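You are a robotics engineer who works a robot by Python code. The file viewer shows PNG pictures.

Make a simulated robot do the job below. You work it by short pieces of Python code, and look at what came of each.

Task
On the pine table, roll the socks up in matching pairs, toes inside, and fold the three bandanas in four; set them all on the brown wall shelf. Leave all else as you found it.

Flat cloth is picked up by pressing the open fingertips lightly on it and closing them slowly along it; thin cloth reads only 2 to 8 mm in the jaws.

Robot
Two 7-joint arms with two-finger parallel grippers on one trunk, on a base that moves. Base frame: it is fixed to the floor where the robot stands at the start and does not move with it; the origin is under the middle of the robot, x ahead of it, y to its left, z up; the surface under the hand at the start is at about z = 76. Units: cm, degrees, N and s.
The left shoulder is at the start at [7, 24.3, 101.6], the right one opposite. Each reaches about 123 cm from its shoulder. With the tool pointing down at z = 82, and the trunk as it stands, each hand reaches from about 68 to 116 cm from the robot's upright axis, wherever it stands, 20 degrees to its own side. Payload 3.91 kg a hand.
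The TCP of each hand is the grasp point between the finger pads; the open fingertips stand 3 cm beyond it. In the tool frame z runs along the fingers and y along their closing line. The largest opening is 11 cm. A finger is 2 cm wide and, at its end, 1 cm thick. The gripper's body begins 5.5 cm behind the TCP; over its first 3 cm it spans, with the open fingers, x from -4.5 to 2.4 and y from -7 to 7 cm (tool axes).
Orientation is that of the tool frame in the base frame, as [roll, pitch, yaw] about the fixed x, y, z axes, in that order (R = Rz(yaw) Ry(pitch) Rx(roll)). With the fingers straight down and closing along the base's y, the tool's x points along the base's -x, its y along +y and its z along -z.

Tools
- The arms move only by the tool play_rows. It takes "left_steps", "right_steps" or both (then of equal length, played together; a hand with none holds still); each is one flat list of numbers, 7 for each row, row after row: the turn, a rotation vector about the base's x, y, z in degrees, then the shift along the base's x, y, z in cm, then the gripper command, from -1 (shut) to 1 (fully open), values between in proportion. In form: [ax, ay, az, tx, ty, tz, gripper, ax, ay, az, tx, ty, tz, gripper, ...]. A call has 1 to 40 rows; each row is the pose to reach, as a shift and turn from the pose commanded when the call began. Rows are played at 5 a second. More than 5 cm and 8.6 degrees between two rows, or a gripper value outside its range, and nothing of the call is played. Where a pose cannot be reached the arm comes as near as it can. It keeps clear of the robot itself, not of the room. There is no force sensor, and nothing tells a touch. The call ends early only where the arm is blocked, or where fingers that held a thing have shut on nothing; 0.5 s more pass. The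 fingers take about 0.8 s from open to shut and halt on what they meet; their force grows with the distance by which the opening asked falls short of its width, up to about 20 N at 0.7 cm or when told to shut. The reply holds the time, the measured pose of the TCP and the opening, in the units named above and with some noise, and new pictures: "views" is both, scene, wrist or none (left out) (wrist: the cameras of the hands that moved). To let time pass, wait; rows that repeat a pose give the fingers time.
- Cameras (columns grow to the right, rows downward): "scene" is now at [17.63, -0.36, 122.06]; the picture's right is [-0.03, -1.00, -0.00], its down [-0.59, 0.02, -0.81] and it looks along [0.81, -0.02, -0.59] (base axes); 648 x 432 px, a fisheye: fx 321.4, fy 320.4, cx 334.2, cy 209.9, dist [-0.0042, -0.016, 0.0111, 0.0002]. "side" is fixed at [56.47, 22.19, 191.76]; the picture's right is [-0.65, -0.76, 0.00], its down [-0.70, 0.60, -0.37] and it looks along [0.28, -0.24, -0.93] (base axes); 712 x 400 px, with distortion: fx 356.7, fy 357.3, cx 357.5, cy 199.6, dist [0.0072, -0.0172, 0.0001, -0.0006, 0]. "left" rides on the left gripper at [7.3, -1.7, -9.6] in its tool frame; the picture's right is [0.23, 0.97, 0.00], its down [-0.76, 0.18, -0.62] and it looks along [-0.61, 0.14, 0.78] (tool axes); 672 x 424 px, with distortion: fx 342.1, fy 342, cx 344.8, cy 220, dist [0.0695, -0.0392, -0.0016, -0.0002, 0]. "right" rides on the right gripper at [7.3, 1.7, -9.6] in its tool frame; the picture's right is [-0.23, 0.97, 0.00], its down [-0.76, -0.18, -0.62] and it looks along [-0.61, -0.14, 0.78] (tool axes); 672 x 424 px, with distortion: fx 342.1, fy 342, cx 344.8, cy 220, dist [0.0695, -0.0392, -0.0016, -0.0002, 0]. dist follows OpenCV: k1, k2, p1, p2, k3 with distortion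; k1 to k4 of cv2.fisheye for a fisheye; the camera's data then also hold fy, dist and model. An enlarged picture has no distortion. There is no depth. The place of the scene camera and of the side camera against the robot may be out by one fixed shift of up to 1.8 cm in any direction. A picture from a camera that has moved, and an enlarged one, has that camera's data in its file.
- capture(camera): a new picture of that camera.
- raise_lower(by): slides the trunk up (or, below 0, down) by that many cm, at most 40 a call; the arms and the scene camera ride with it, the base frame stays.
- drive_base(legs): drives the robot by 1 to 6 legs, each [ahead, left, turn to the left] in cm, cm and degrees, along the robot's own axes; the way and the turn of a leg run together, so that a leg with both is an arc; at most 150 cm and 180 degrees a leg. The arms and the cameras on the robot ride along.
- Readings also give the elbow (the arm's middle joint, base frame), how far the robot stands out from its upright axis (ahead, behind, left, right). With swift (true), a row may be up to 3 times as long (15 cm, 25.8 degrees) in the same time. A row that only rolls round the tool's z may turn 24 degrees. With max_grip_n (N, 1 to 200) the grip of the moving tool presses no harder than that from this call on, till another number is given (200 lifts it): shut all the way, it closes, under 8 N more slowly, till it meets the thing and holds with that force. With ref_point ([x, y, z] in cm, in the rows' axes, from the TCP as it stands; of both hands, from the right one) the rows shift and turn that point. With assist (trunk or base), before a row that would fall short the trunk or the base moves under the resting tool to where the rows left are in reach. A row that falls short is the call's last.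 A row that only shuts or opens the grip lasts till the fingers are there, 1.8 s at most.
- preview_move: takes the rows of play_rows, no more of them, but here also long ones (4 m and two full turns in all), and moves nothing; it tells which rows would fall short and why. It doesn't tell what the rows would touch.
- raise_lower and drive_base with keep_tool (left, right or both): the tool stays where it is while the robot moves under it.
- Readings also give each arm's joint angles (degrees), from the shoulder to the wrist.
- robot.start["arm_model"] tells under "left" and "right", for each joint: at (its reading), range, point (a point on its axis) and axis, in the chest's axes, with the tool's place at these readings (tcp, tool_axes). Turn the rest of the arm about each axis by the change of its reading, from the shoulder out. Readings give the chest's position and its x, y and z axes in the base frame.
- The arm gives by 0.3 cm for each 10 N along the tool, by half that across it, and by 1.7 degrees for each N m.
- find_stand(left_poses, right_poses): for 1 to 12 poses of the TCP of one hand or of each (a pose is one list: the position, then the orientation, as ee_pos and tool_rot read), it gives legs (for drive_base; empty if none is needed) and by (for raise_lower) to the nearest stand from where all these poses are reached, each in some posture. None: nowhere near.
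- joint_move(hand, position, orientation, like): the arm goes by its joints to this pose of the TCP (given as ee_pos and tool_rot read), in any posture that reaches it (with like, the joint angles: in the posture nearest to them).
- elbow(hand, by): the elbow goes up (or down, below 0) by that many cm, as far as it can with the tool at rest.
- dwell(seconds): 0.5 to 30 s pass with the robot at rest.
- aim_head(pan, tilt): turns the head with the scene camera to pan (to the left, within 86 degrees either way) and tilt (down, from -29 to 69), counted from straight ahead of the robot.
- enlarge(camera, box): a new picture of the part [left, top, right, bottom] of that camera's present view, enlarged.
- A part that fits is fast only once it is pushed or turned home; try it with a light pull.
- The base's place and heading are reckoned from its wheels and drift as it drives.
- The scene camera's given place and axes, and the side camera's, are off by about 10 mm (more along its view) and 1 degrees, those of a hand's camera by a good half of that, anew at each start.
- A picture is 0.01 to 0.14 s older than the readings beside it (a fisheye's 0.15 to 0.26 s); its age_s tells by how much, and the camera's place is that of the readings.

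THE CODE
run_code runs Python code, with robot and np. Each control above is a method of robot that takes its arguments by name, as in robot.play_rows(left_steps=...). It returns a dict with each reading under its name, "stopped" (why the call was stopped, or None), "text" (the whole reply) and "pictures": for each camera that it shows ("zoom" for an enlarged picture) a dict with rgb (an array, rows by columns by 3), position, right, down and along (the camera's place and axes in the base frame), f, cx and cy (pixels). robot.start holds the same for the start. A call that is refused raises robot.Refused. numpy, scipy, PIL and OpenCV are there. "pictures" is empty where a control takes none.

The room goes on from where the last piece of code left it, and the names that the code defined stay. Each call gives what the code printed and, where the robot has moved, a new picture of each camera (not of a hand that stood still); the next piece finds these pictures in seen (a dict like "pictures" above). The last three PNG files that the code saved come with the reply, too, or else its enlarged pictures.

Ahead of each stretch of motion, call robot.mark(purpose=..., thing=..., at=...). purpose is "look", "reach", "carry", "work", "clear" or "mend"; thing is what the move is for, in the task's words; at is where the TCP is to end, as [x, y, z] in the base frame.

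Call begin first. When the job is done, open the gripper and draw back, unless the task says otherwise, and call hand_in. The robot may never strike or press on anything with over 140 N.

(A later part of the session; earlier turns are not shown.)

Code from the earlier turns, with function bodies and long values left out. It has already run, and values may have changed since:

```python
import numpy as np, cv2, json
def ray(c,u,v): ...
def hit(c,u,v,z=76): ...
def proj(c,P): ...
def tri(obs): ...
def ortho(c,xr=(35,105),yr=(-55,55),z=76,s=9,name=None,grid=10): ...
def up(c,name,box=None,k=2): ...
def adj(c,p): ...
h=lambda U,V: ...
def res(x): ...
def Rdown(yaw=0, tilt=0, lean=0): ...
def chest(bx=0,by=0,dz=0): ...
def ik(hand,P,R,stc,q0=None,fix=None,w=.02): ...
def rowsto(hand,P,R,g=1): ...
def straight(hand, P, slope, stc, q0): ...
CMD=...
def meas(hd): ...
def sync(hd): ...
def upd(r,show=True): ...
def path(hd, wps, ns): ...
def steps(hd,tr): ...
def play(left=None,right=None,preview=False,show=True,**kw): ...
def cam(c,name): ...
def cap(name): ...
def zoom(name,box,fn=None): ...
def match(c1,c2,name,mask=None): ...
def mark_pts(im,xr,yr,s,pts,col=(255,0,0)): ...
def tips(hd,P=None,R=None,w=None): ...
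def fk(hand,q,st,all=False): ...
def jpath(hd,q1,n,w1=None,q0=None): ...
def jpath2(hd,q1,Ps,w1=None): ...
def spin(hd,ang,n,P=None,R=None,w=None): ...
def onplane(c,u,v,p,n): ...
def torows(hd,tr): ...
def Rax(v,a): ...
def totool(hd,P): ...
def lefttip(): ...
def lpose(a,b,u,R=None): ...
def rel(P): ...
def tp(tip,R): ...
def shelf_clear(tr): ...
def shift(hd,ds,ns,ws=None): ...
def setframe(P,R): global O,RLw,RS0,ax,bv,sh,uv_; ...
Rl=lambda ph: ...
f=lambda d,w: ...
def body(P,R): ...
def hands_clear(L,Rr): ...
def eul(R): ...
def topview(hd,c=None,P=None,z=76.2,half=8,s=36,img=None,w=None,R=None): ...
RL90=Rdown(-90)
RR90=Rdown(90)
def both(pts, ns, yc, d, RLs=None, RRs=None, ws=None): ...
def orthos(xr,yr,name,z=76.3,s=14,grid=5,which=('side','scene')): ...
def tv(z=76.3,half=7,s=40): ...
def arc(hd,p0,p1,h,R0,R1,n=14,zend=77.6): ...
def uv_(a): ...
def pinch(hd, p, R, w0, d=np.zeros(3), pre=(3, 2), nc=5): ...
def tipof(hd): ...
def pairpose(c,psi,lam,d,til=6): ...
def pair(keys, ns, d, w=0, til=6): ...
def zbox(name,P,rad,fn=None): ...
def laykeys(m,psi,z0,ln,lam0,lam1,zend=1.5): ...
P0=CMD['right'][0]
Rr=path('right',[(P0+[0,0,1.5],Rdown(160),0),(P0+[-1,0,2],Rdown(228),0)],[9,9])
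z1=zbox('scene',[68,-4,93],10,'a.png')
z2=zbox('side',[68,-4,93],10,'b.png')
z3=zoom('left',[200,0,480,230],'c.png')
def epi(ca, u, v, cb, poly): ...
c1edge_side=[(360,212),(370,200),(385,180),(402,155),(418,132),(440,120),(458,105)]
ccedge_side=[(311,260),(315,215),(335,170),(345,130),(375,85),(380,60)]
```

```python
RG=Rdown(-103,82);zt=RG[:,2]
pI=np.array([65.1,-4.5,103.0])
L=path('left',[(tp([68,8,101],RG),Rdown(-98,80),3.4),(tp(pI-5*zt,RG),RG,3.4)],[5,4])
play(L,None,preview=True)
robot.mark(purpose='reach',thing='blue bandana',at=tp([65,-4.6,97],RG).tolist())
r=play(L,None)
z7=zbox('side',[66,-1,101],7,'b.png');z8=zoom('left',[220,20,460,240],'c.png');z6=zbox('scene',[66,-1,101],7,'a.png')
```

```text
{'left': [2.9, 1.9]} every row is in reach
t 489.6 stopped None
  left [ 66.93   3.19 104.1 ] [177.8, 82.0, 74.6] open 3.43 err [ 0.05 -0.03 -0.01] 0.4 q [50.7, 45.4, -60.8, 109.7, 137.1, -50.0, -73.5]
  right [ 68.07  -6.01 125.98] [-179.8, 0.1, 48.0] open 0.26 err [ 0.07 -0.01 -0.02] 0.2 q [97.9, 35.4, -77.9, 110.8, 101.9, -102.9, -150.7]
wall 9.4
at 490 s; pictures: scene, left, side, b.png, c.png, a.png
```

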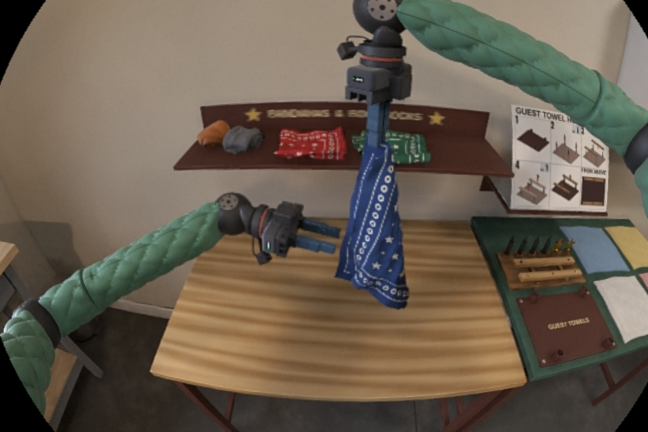

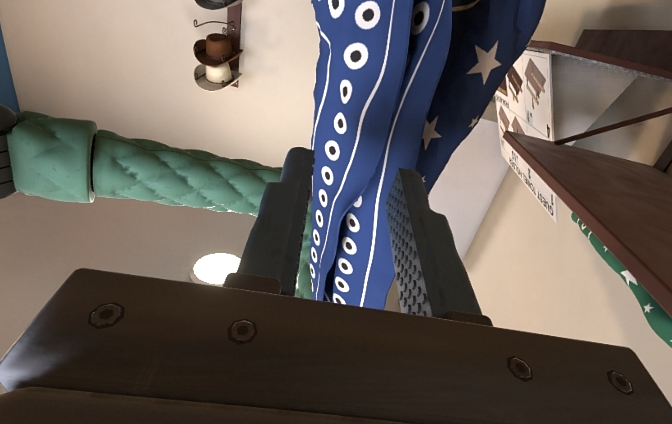

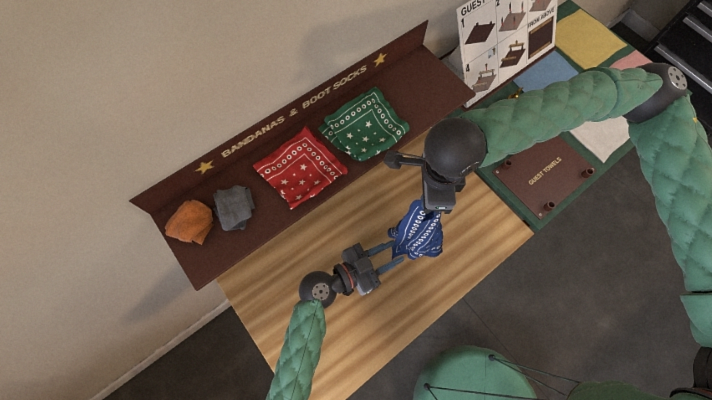

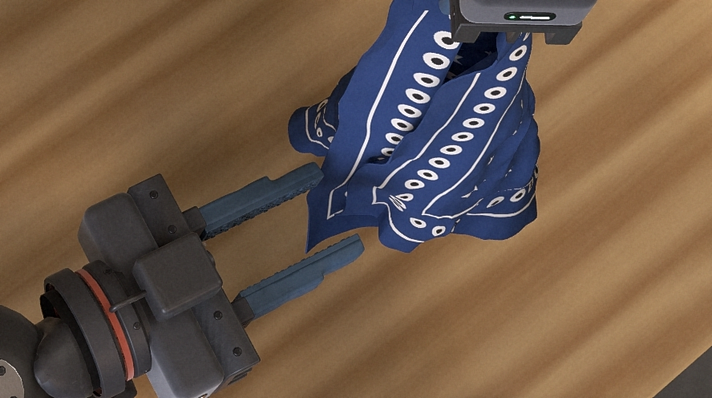

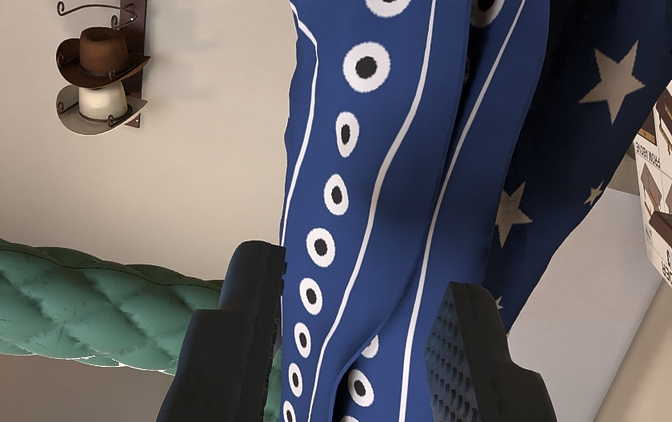

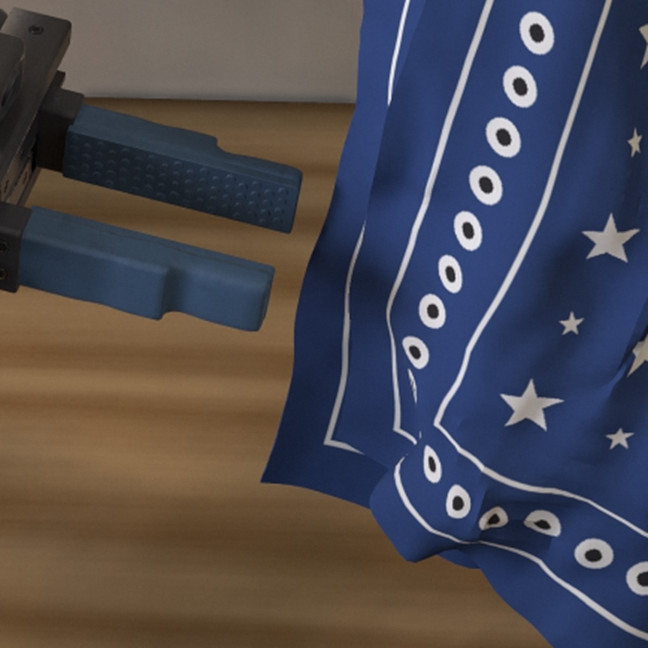

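```python
def epi(ca,u,v,cb,poly,lo=6,hi=40):
    o,d=ray(ca,u,v);T=np.linspace(lo,hi,1200);Q=o+T[:,None]*d;uv=proj(cb,Q);poly=np.array(poly,float)
    pts=np.vstack([np.linspace(poly[i],poly[i+1],40) for i in range(len(poly)-1)])
    D=np.linalg.norm(uv[:,None]-pts[None],axis=2).min(1);k=np.nanargmin(D);return Q[k],round(D[k],1)
t0=tipof('left')
c1s=[(368,200),(375,300),(365,225),(378,160),(388,105),(395,50),(400,0)][2:]
ccs=[(262,482),(290,380),(298,290),(335,190),(358,110),(362,0)]
for nm,pl,ps in[('C1',[(468,10),(460,100),(440,180),(415,270),(385,325)],[(366,400),(364,300),(365,225),(378,160),(388,105),(395,50),(400,0)]),('Cc',[(548,10),(535,80),(505,170),(490,260)],ccs)]:
    for p in pl:
        Q,e=epi(z8,*p,z6,ps);print(nm,Q.round(1),e,((Q-t0)@RG).round(1))
```

```text
C1 [66.8 -2.7 98.1] 0.7 [5.2 1.2 3.6]
C1 [67.1 -2.7 99.8] 0.1 [3.5 1.6 3.2]
C1 [ 67.2  -2.6 101.6] 0.2 [1.7 1.6 2.9]
C1 [ 67.2  -2.6 103.9] 0.7 [-0.6  1.6  2.6]
C1 [ 66.9  -2.8 105.7] 0.4 [-2.3  1.3  2.5]
Cc [68.2 -0.5 97.8] 0.6 [5.8 2.2 1.1]
Cc [68.4 -0.6 99. ] 1.0 [4.6 2.3 1. ]
Cc [ 68.4  -0.8 100.7] 0.4 [2.9 2.4 1. ]
Cc [ 68.8  -1.5 102.8] 0.7 [0.7 2.9 1.3]
at 490 s; pictures: none, as the robot has not moved
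```

```python
T=lambda v:tp(t0+RG@np.array(v,float),RG)
L=path('left',[(T([0,-.4,2.1]),RG,3.4),(T([0,.9,2.6]),RG,3.4),(T([.3,.9,5.2]),RG,3.4)],[3,3,3])
r=play(L,None)
z7=zbox('side',[66,-2,101],7,'b.png');z8=zoom('left',[220,20,460,240],'c.png');z6=zbox('scene',[66,-2,101],7,'a.png')
```

```text
t 492.1 stopped None
  left [ 66.59  -2.06 103.  ] [178.3, 82.1, 75.1] open 3.43 err [-0.02 -0.1  -0.09] 0.3 q [51.5, 41.0, -63.3, 109.1, 133.9, -46.5, -71.6]
  right [ 68.06  -6.04 125.97] [-179.8, 0.0, 48.0] open 0.26 err [ 0.06 -0.04 -0.03] 0.2 q [97.8, 35.4, -77.9, 110.8, 101.8, -102.9, -150.6]
wall 6.3
at 493 s; pictures: scene, left, side, b.png, c.png, a.png
```

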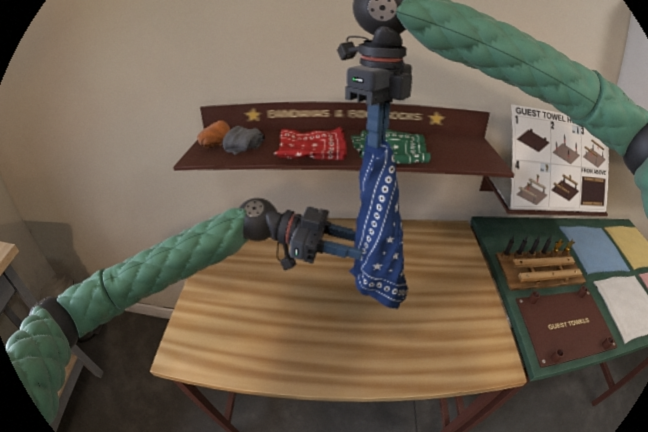

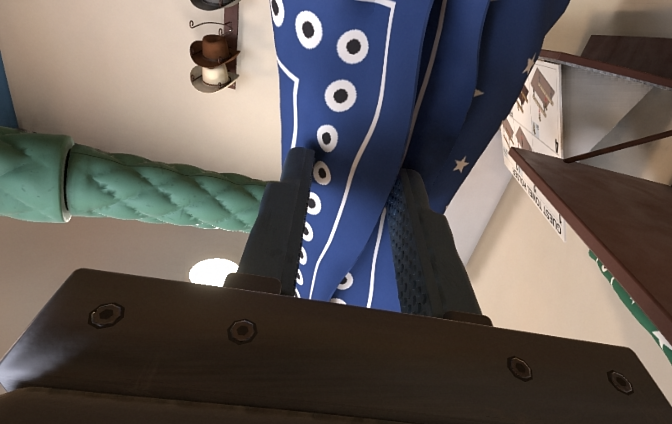

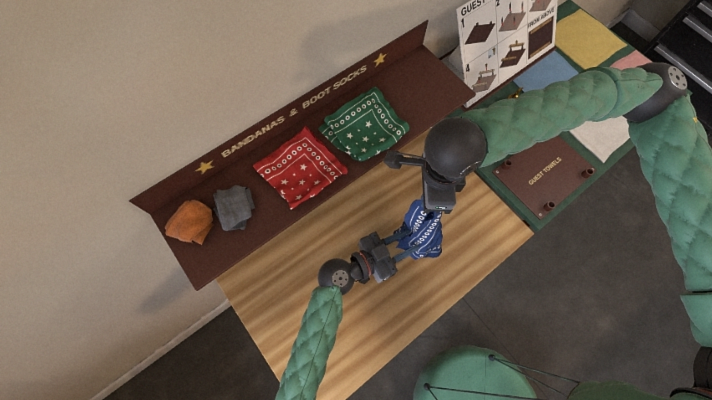

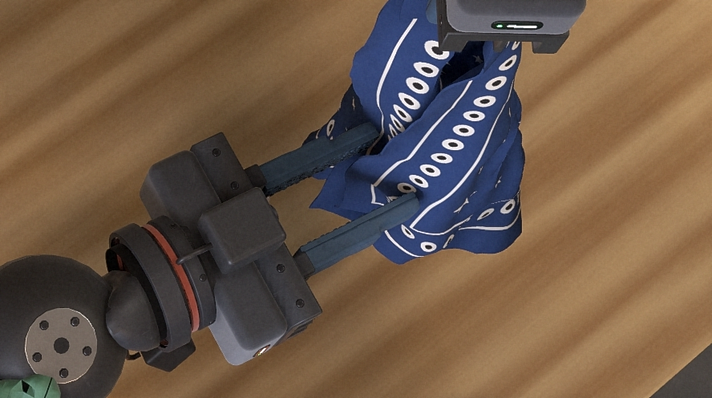

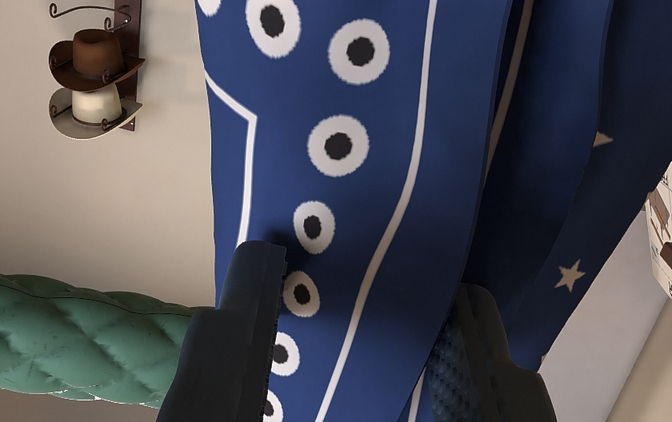

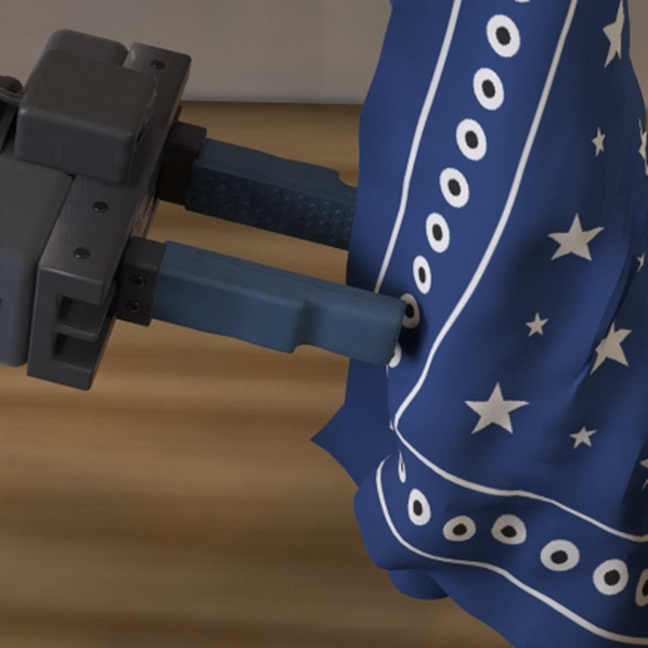

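```python
L=path('left',[(T([2.5,1.3,5.5]),RG,2.4),(T([5.9,1.2,5.6]),RG,2.2)],[3,4])
r=play(L,None)
z7=zbox('side',[66,-2,97],7,'b.png');z8=zoom('left',[220,20,460,240],'c.png');z6=zbox('scene',[66,-2,97],7,'a.png')
```

```text
t 495.5 stopped None
  left [67.01 -1.73 97.45] [178.8, 82.2, 75.5] open 2.24 err [ 0.02 -0.08 -0.04] 0.4 q [47.7, 40.1, -63.3, 105.8, 133.8, -48.1, -76.6]
  right [ 68.07  -6.06 125.97] [-179.8, 0.0, 48.0] open 0.26 err [ 0.07 -0.06 -0.03] 0.2 q [97.9, 35.4, -77.9, 110.7, 101.9, -103.0, -150.7]
wall 8.5
at 496 s; pictures: scene, left, side, b.png, c.png, a.png
```

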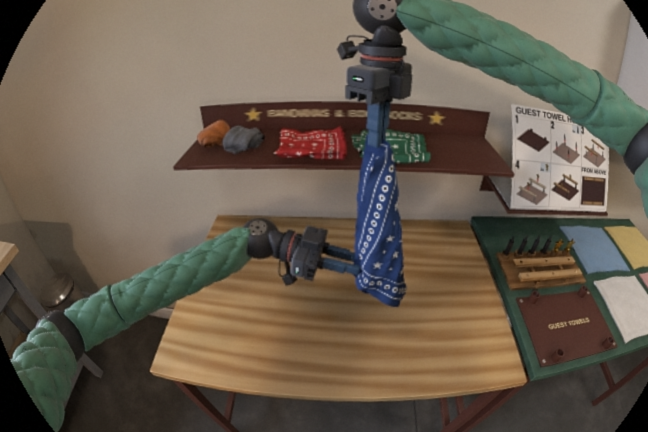

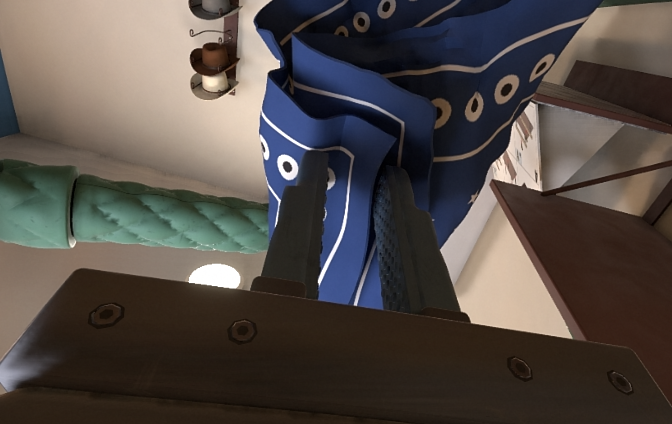

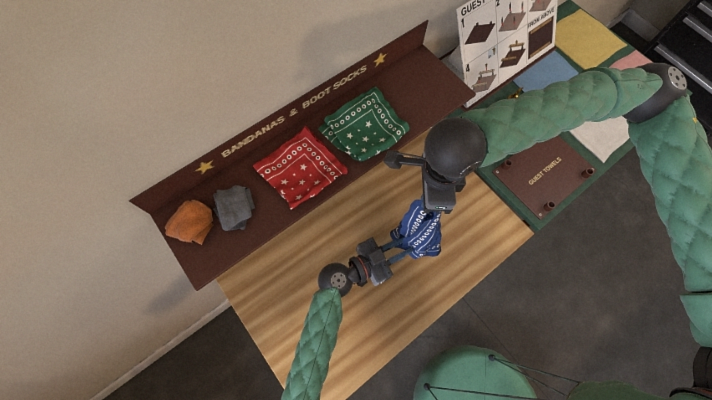

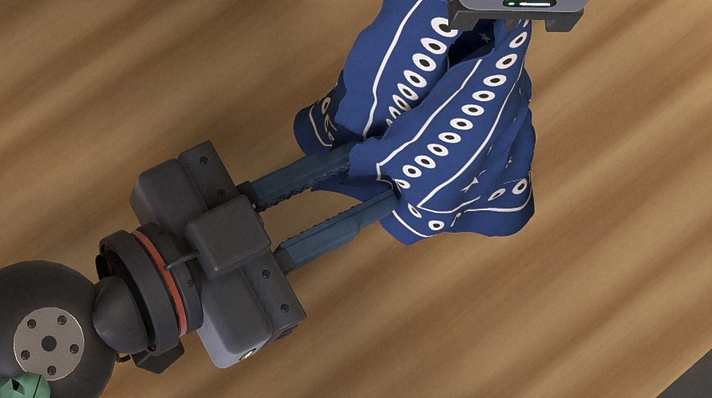

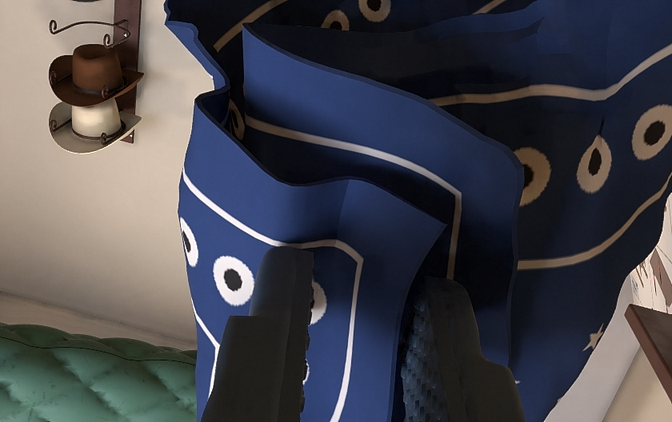

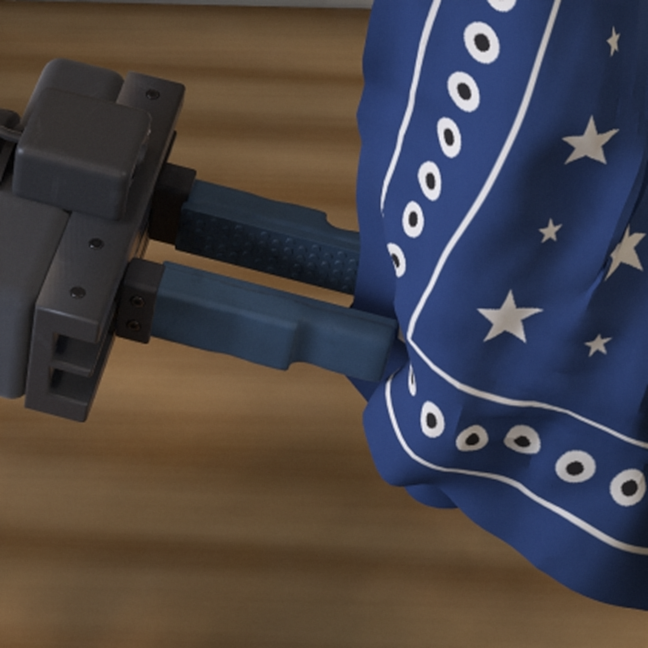

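```python
L=path('left',[(T([6.2,.9,6.3]),RG,1.6)],[2])+[(T([6.2,.8,6.3]),RG,0)]
r=play(L,None)
z8=zoom('left',[220,20,460,240],'c.png');z6=zbox('scene',[66,-2,97],7,'a.png')
```

```text
t 497.2 stopped None
  left [66.5  -2.29 97.06] [179.6, 82.3, 76.3] open 0.2 err [ 0.05 -0.09 -0.04] 0.4 q [47.3, 39.8, -63.5, 106.1, 133.3, -47.5, -76.5]
  right [ 68.06  -6.05 125.98] [-179.8, 0.0, 48.0] open 0.26 err [ 0.06 -0.05 -0.02] 0.2 q [97.9, 35.4, -77.9, 110.7, 101.9, -103.0, -150.7]
wall 4.8
at 498 s; pictures: scene, left, side, c.png, a.png
```

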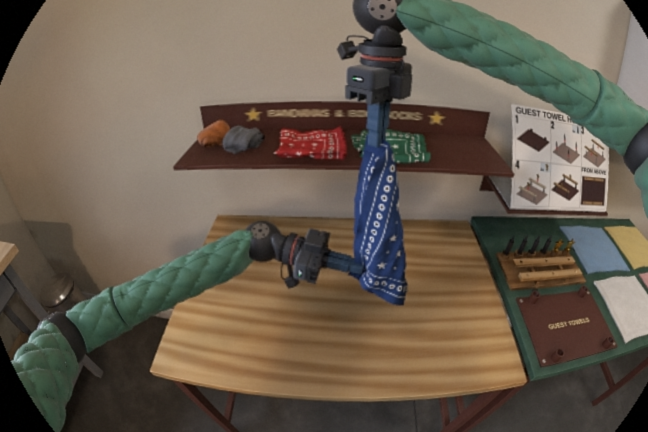

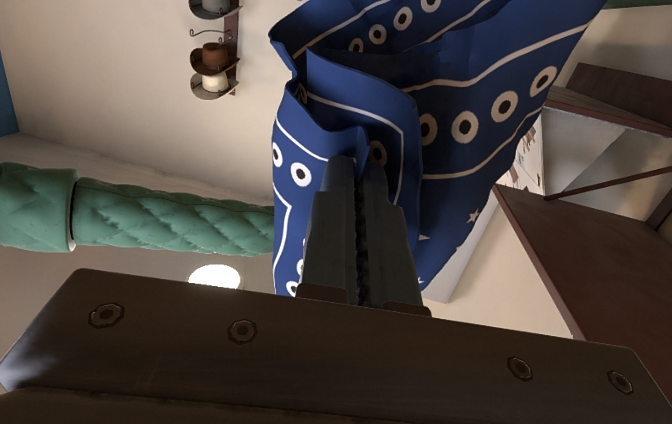

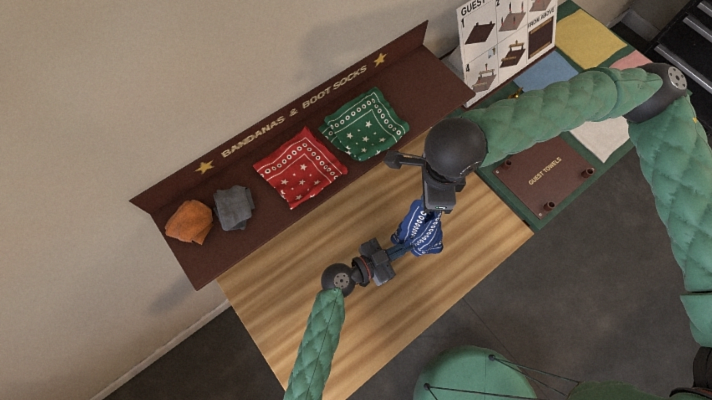

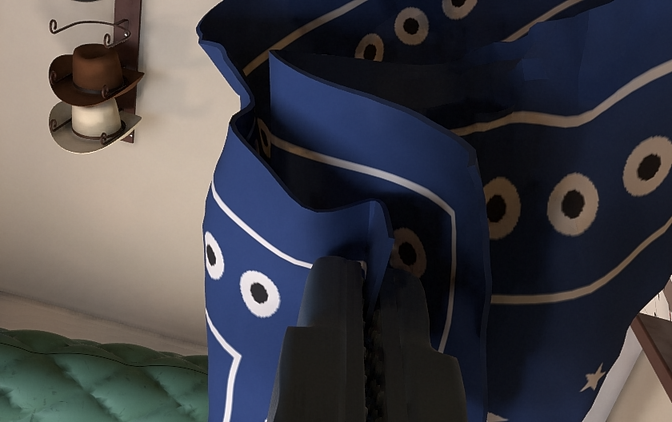

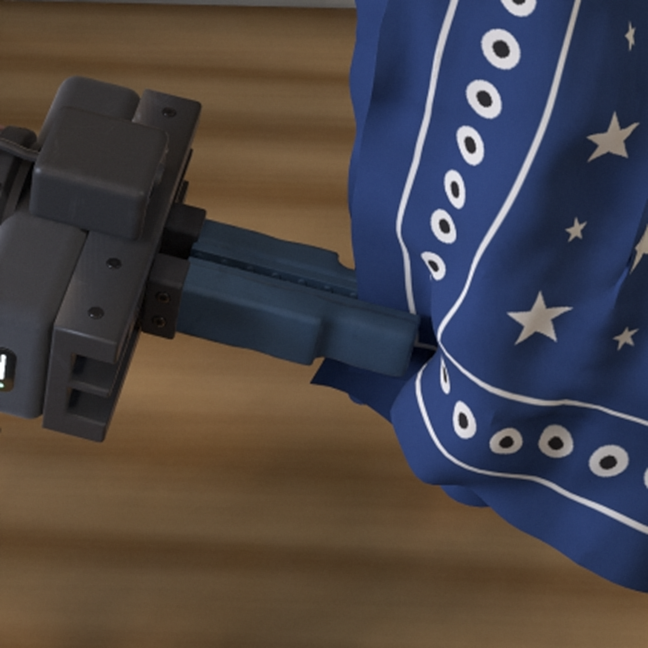

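```python
Rl=[Rdown(-98,62),Rdown(-93,30),RL90]
L=path('left',[(tp([66.5,4,99.5],Rl[0]),Rl[0],0),(tp([68,14.5,108],Rl[1]),Rl[1],0),(tp([72,19.5,117.3],Rl[2]),Rl[2],0)],[6,6,7])
Rq=[Rdown(185),Rdown(138),RR90]
Rr=path('right',[(tp([68,-7,121.5],Rq[0]),Rq[0],0),(tp([69,-8.5,118],Rq[1]),Rq[1],0),(tp([72,-9.5,114.7],Rq[2]),Rq[2],0)],[6,6,7])
print(np.round([np.linalg.norm(a[0]+3*a[1][:,2]-b[0]-3*b[1][:,2]) for a,b in zip(L,Rr)],1),hands_clear(L,Rr),shelf_clear(L),shelf_clear(Rr));play(L,Rr,preview=True)
robot.mark(purpose='work',thing='blue bandana',at=L[-1][0].tolist())
r=play(L,Rr)
z6=zbox('scene',[72,5,100],20,'a.png')
```

```text
[26.2 25.8 25.4 25.1 24.9 24.6 24.5 24.2 24.2 24.3 24.7 25.1 25.4 25.9
 26.5 27.2 27.9 28.6 29.1] 18.1 11.7 13.8
{'left': [2.5, 5.4], 'right': [0.8, 7.8]} every row is in reach
t 502.9 stopped None
  left [ 72.04  19.4  120.25] [-179.7, 0.1, 89.8] open 0.2 err [ 0.04 -0.1  -0.05] 0.4 q [97.2, 47.9, -83.7, 110.7, 98.4, -98.8, -26.5]
  right [ 72.07  -9.48 117.68] [179.9, -0.1, -89.8] open 0.25 err [ 0.07  0.02 -0.02] 0.2 q [98.6, 38.9, -88.4, 109.3, 98.2, -94.3, -19.3]
wall 18.6
at 503 s; pictures: scene, right, left, side, a.png
```

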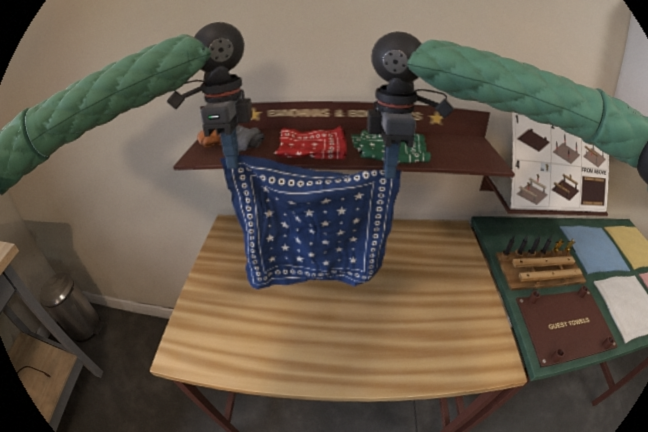

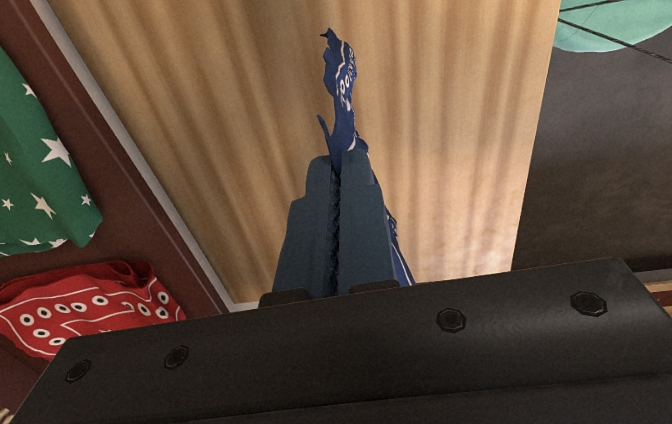

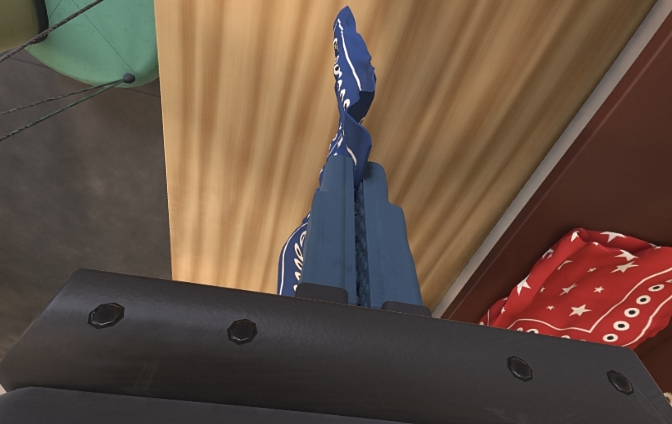

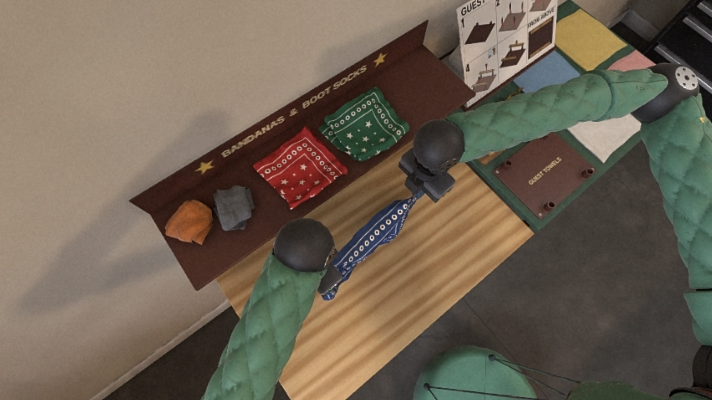

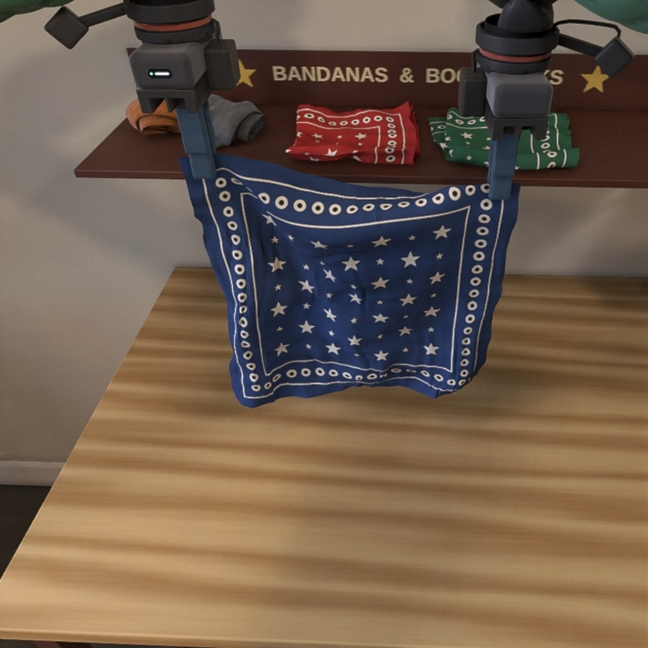

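```python
def both2(pts,ns,yc,d,dz,Ls=None,Rs=None,ws=None):
    # pts: (x,z) of the middle between the fingertips; dz: left tip above the right one
    g=lambda v,i,df:(df if v is None else (v[i] if isinstance(v,list) else v))
    L=path('left',[(tp([p[0],g(yc,i,0)+g(d,i,0)/2,p[1]+g(dz,i,0)/2],g(Ls,i,RL90)),g(Ls,i,RL90),g(ws,i,0)) for i,p in enumerate(pts)],ns)
    Rr=path('right',[(tp([p[0],g(yc,i,0)-g(d,i,0)/2,p[1]-g(dz,i,0)/2],g(Rs,i,RR90)),g(Rs,i,RR90),g(ws,i,0)) for i,p in enumerate(pts)],ns)
    return L,Rr
L,Rr=both2([(80,114.5),(79.3,109),(67.5,99),(55,88.5)],[6,4,7,8],5,29.8,2.3)
print(shelf_clear(L),shelf_clear(Rr));play(L,Rr,preview=True)
robot.mark(purpose='work',thing='blue bandana',at=L[-1][0].tolist())
r=play(L,Rr)
orthos((50,90),(-20,30),'b.png',z=76.2,s=14)
```

```text
6.8 4.6
{'left': [2.6, 0.0], 'right': [2.6, 0.0]} every row is in reach
t 509.4 stopped None
  left [54.96 19.85 92.61] [-179.8, 0.2, 89.8] open 0.2 err [-0.04 -0.05 -0.04] 0.3 q [78.2, 56.2, -95.9, 131.7, 74.3, -82.5, -13.3]
  right [54.96 -9.95 90.39] [179.9, -0.1, -89.7] open 0.25 err [-0.04 -0.05  0.04] 0.3 q [81.3, 43.4, -101.9, 128.6, 73.2, -80.3, -2.9]
wall 21.6
at 509 s; pictures: scene, right, left, side, b.png
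```

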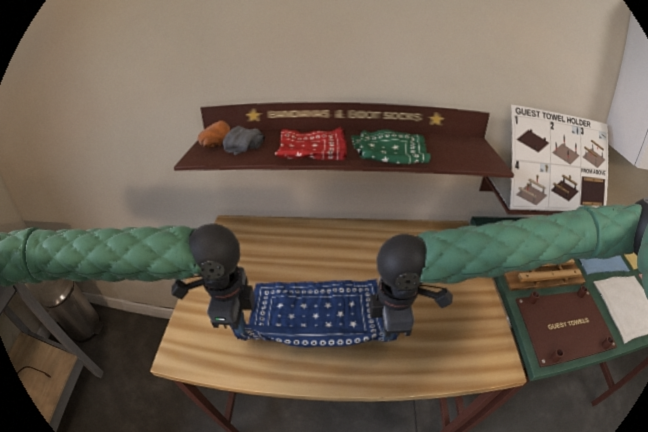

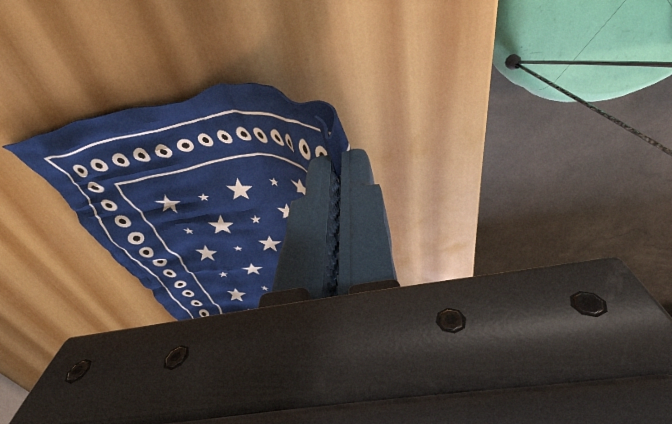

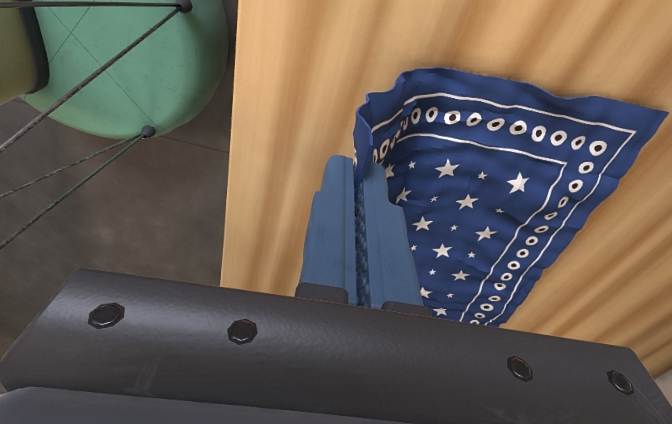

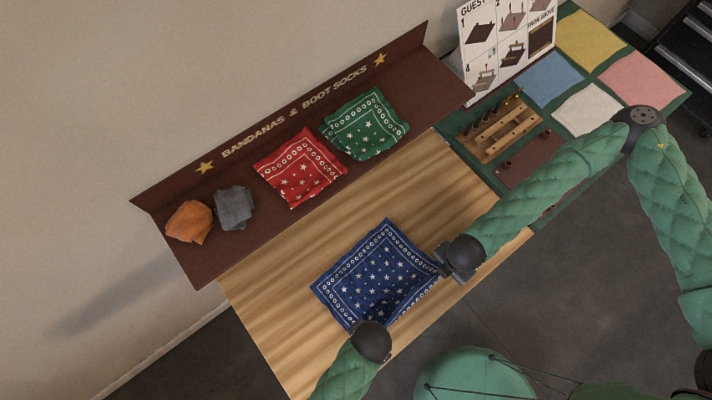

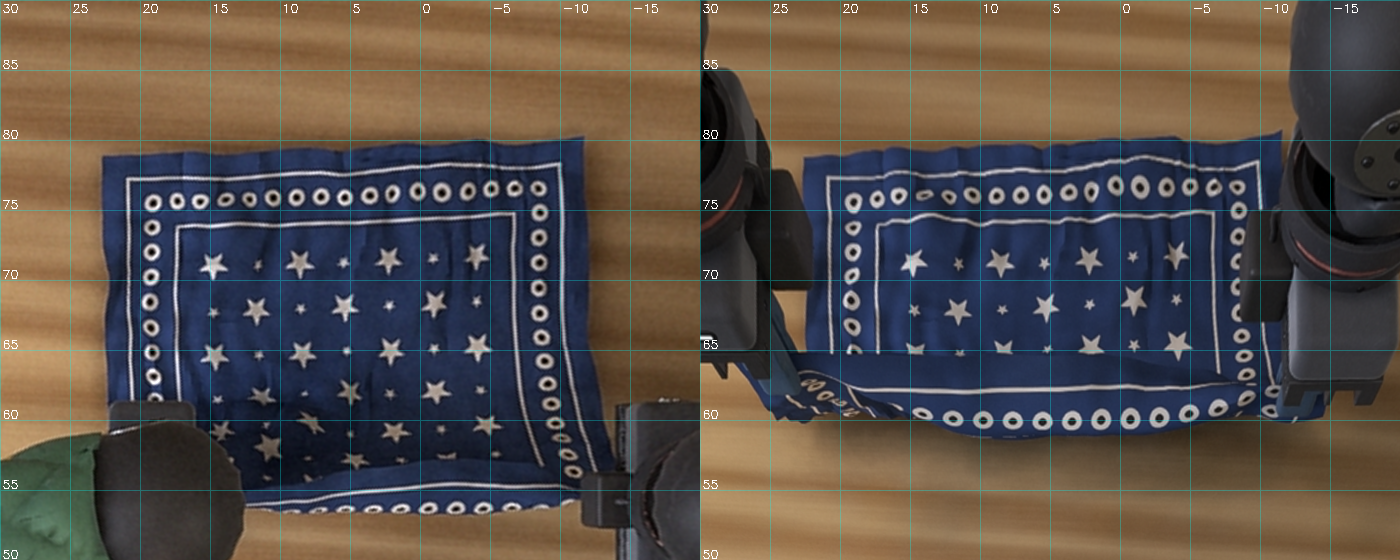

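```python
La=[Rdown(-90,0,-3),Rdown(-89,0,-12),Rdown(-88,0,-24)]
L=path('left',[(tp([62.3,20.1,90.6],La[0]),La[0],0),(tp([70.8,20.2,85.6],La[1]),La[1],0),(tp([76.3,20.3,77.6],La[2]),La[2],0)],[4,4,6])
R92=Rdown(92)
Rr=path('right',[(tp([62.9,-9.7,88.4],RR90),RR90,0),(tp([70.6,-9.6,84.2],R92),R92,0),(tp([75.3,-9.55,77.2],R92),R92,0)],[4,4,6])
print(np.round([np.linalg.norm(a[0]+3*a[1][:,2]-b[0]-3*b[1][:,2]) for a,b in zip(L,Rr)],1),shelf_clear(L),shelf_clear(Rr));play(L,Rr,preview=True)
robot.mark(purpose='work',thing='blue bandana',at=L[-1][0].tolist())
r=play(L,Rr)
orthos((50,90),(-20,30),'b.png',z=76.3,s=14)
tv(half=8,s=36)
```

```text
[29.9 29.9 29.9 29.9 29.9 29.9 29.8 29.8 29.8 29.8 29.9 29.9 29.9 29.9] 2.9 8.0
{'left': [2.9, 2.3], 'right': [2.4, 0.5]} every row is in reach
t 513.4 stopped None
  left [77.49 20.25 80.27] [-155.9, 0.2, 91.9] open 0.2 err [-0.03 -0.09 -0.07] 0.2 q [73.5, 37.4, -95.3, 84.2, 96.2, -88.9, -41.8]
  right [75.31 -9.64 80.37] [-179.8, 0.1, -88.2] open 0.25 err [ 0.01 -0.09  0.17] 0.3 q [77.4, 34.6, -101.8, 98.4, 75.7, -72.6, -24.7]
wall 18.4
at 513 s; pictures: scene, right, left, side, b.png, a.png
```

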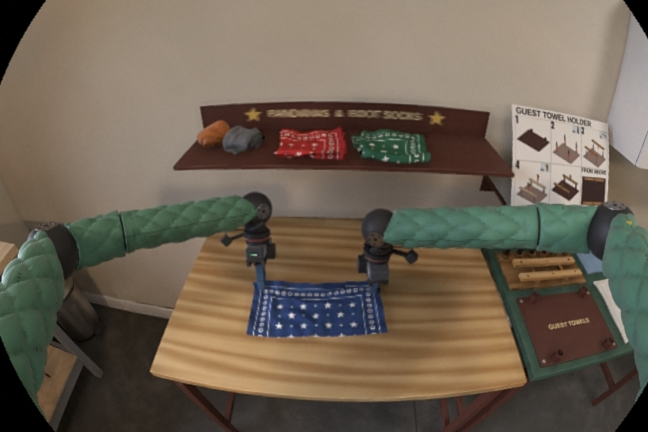

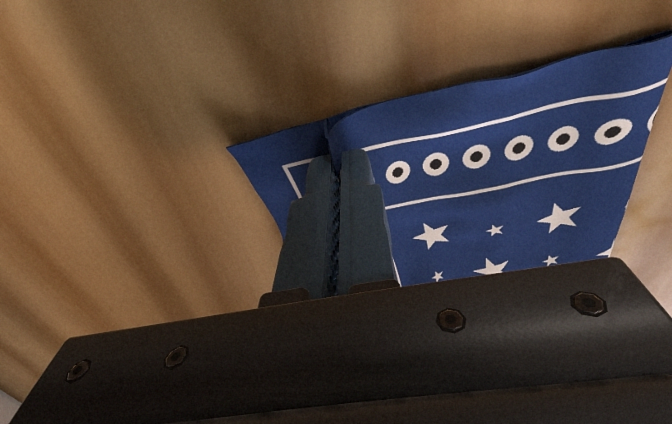

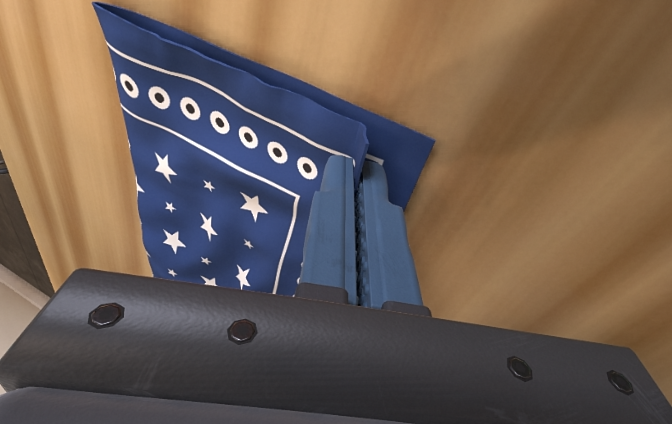

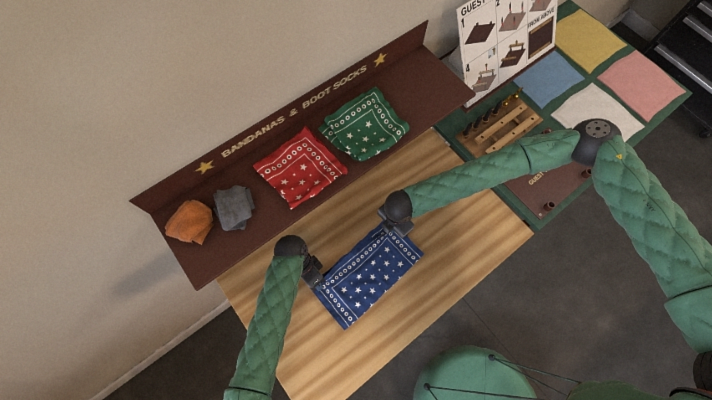

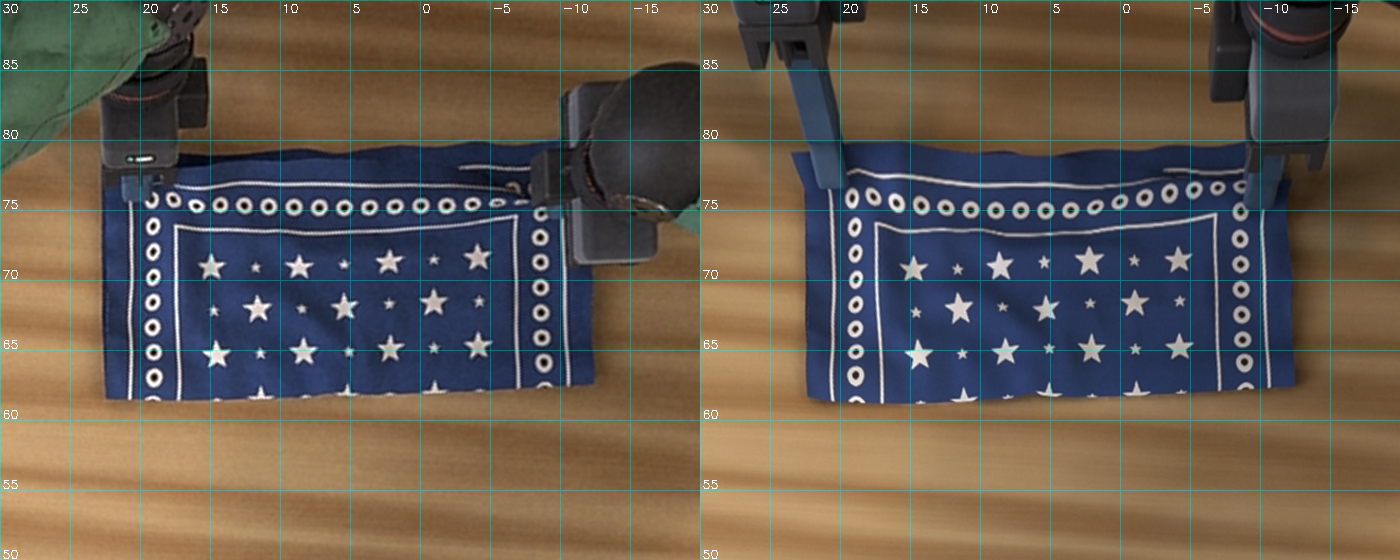

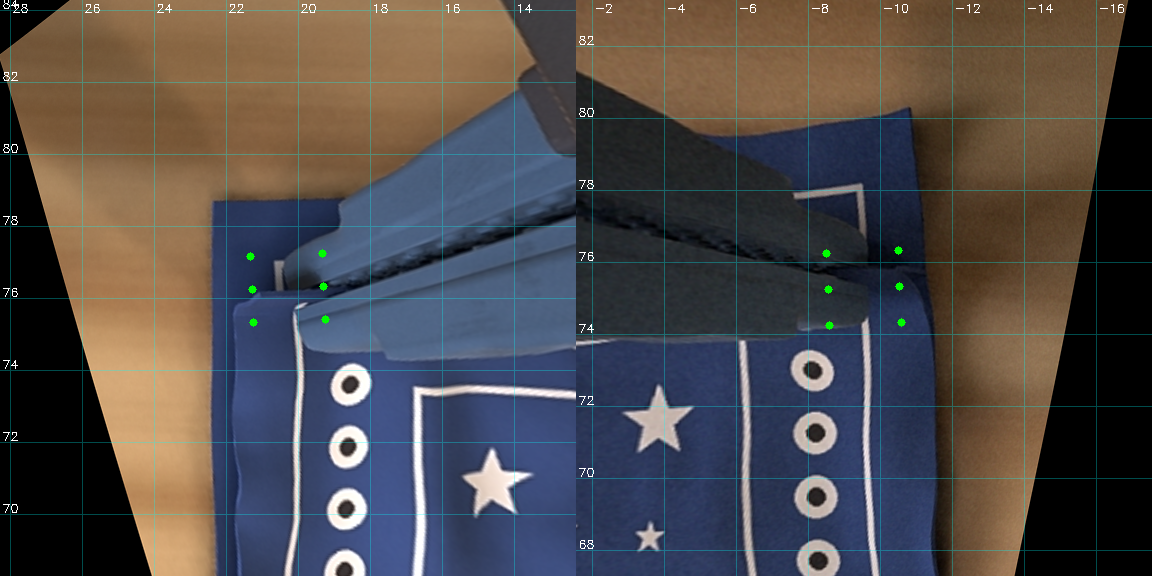

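```python
Rr=path('right',[(tp([75.4,-9.55,76.32],R92),R92,0),(tp([77.4,-9.5,76.32],R92),R92,4.0),(tp([77.6,-9.5,78.5],R92),R92,4.4),(tp([76.5,-6,83],R92),Rdown(115,2),5.5)],[2,4,2,4])
Rr=[(P,R,(0 if w<.01 else max(w,1.3))) for P,R,w in Rr]
A=La[2]
L=path('left',[(tp([76.4,20.3,77.3],A),A,0),(tp([78.0,20.4,77.7],A),A,2.6),(tp([77.5,20.4,80.0],A),Rdown(-88,0,-14),3.4),(tp([71,18,84],A),Rdown(-68,2,-3),5.5)],[2,4,2,4])
L=[(P,R,(0 if w<.01 else max(w,1.3))) for P,R,w in L]
print(shelf_clear(L),shelf_clear(Rr));play(L,Rr,preview=True)
```

```text
1.9 4.4
{'left': [2.6, 5.8], 'right': [1.9, 5.8]} every row is in reach
at 513 s; pictures: scene, side
```

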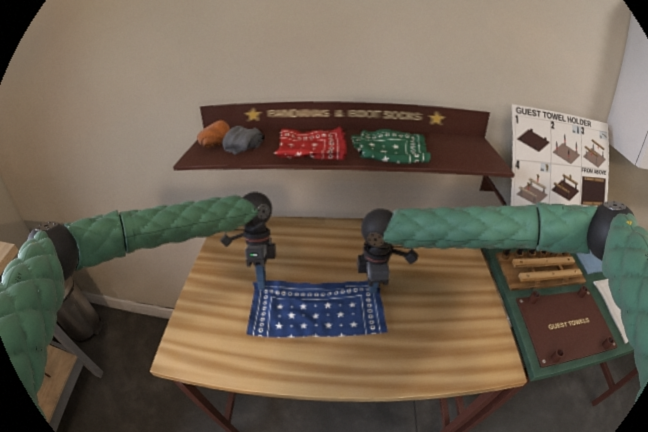

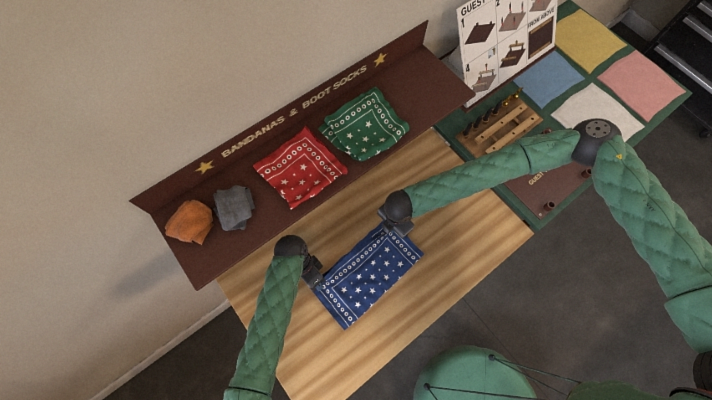

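```python
robot.mark(purpose='clear',thing='blue bandana',at=L[-1][0].tolist())
r=play(L,Rr)
orthos((55,86),(-18,28),'b.png',z=76.3,s=18)
```

```text
t 516.2 stopped None
  left [72.3  18.02 86.71] [-176.8, 2.4, 111.8] open 5.5 err [ 0.08 -0.02 -0.03] 0.5 q [76.6, 46.1, -94.8, 106.7, 79.7, -76.8, -6.5]
  right [76.52 -6.06 85.96] [-179.9, 2.1, -64.9] open 5.5 err [ 0.02 -0.06 -0.04] 0.2 q [81.0, 32.4, -100.4, 98.1, 81.1, -74.3, -47.7]
wall 7.5
at 516 s; pictures: scene, right, left, side, b.png
```

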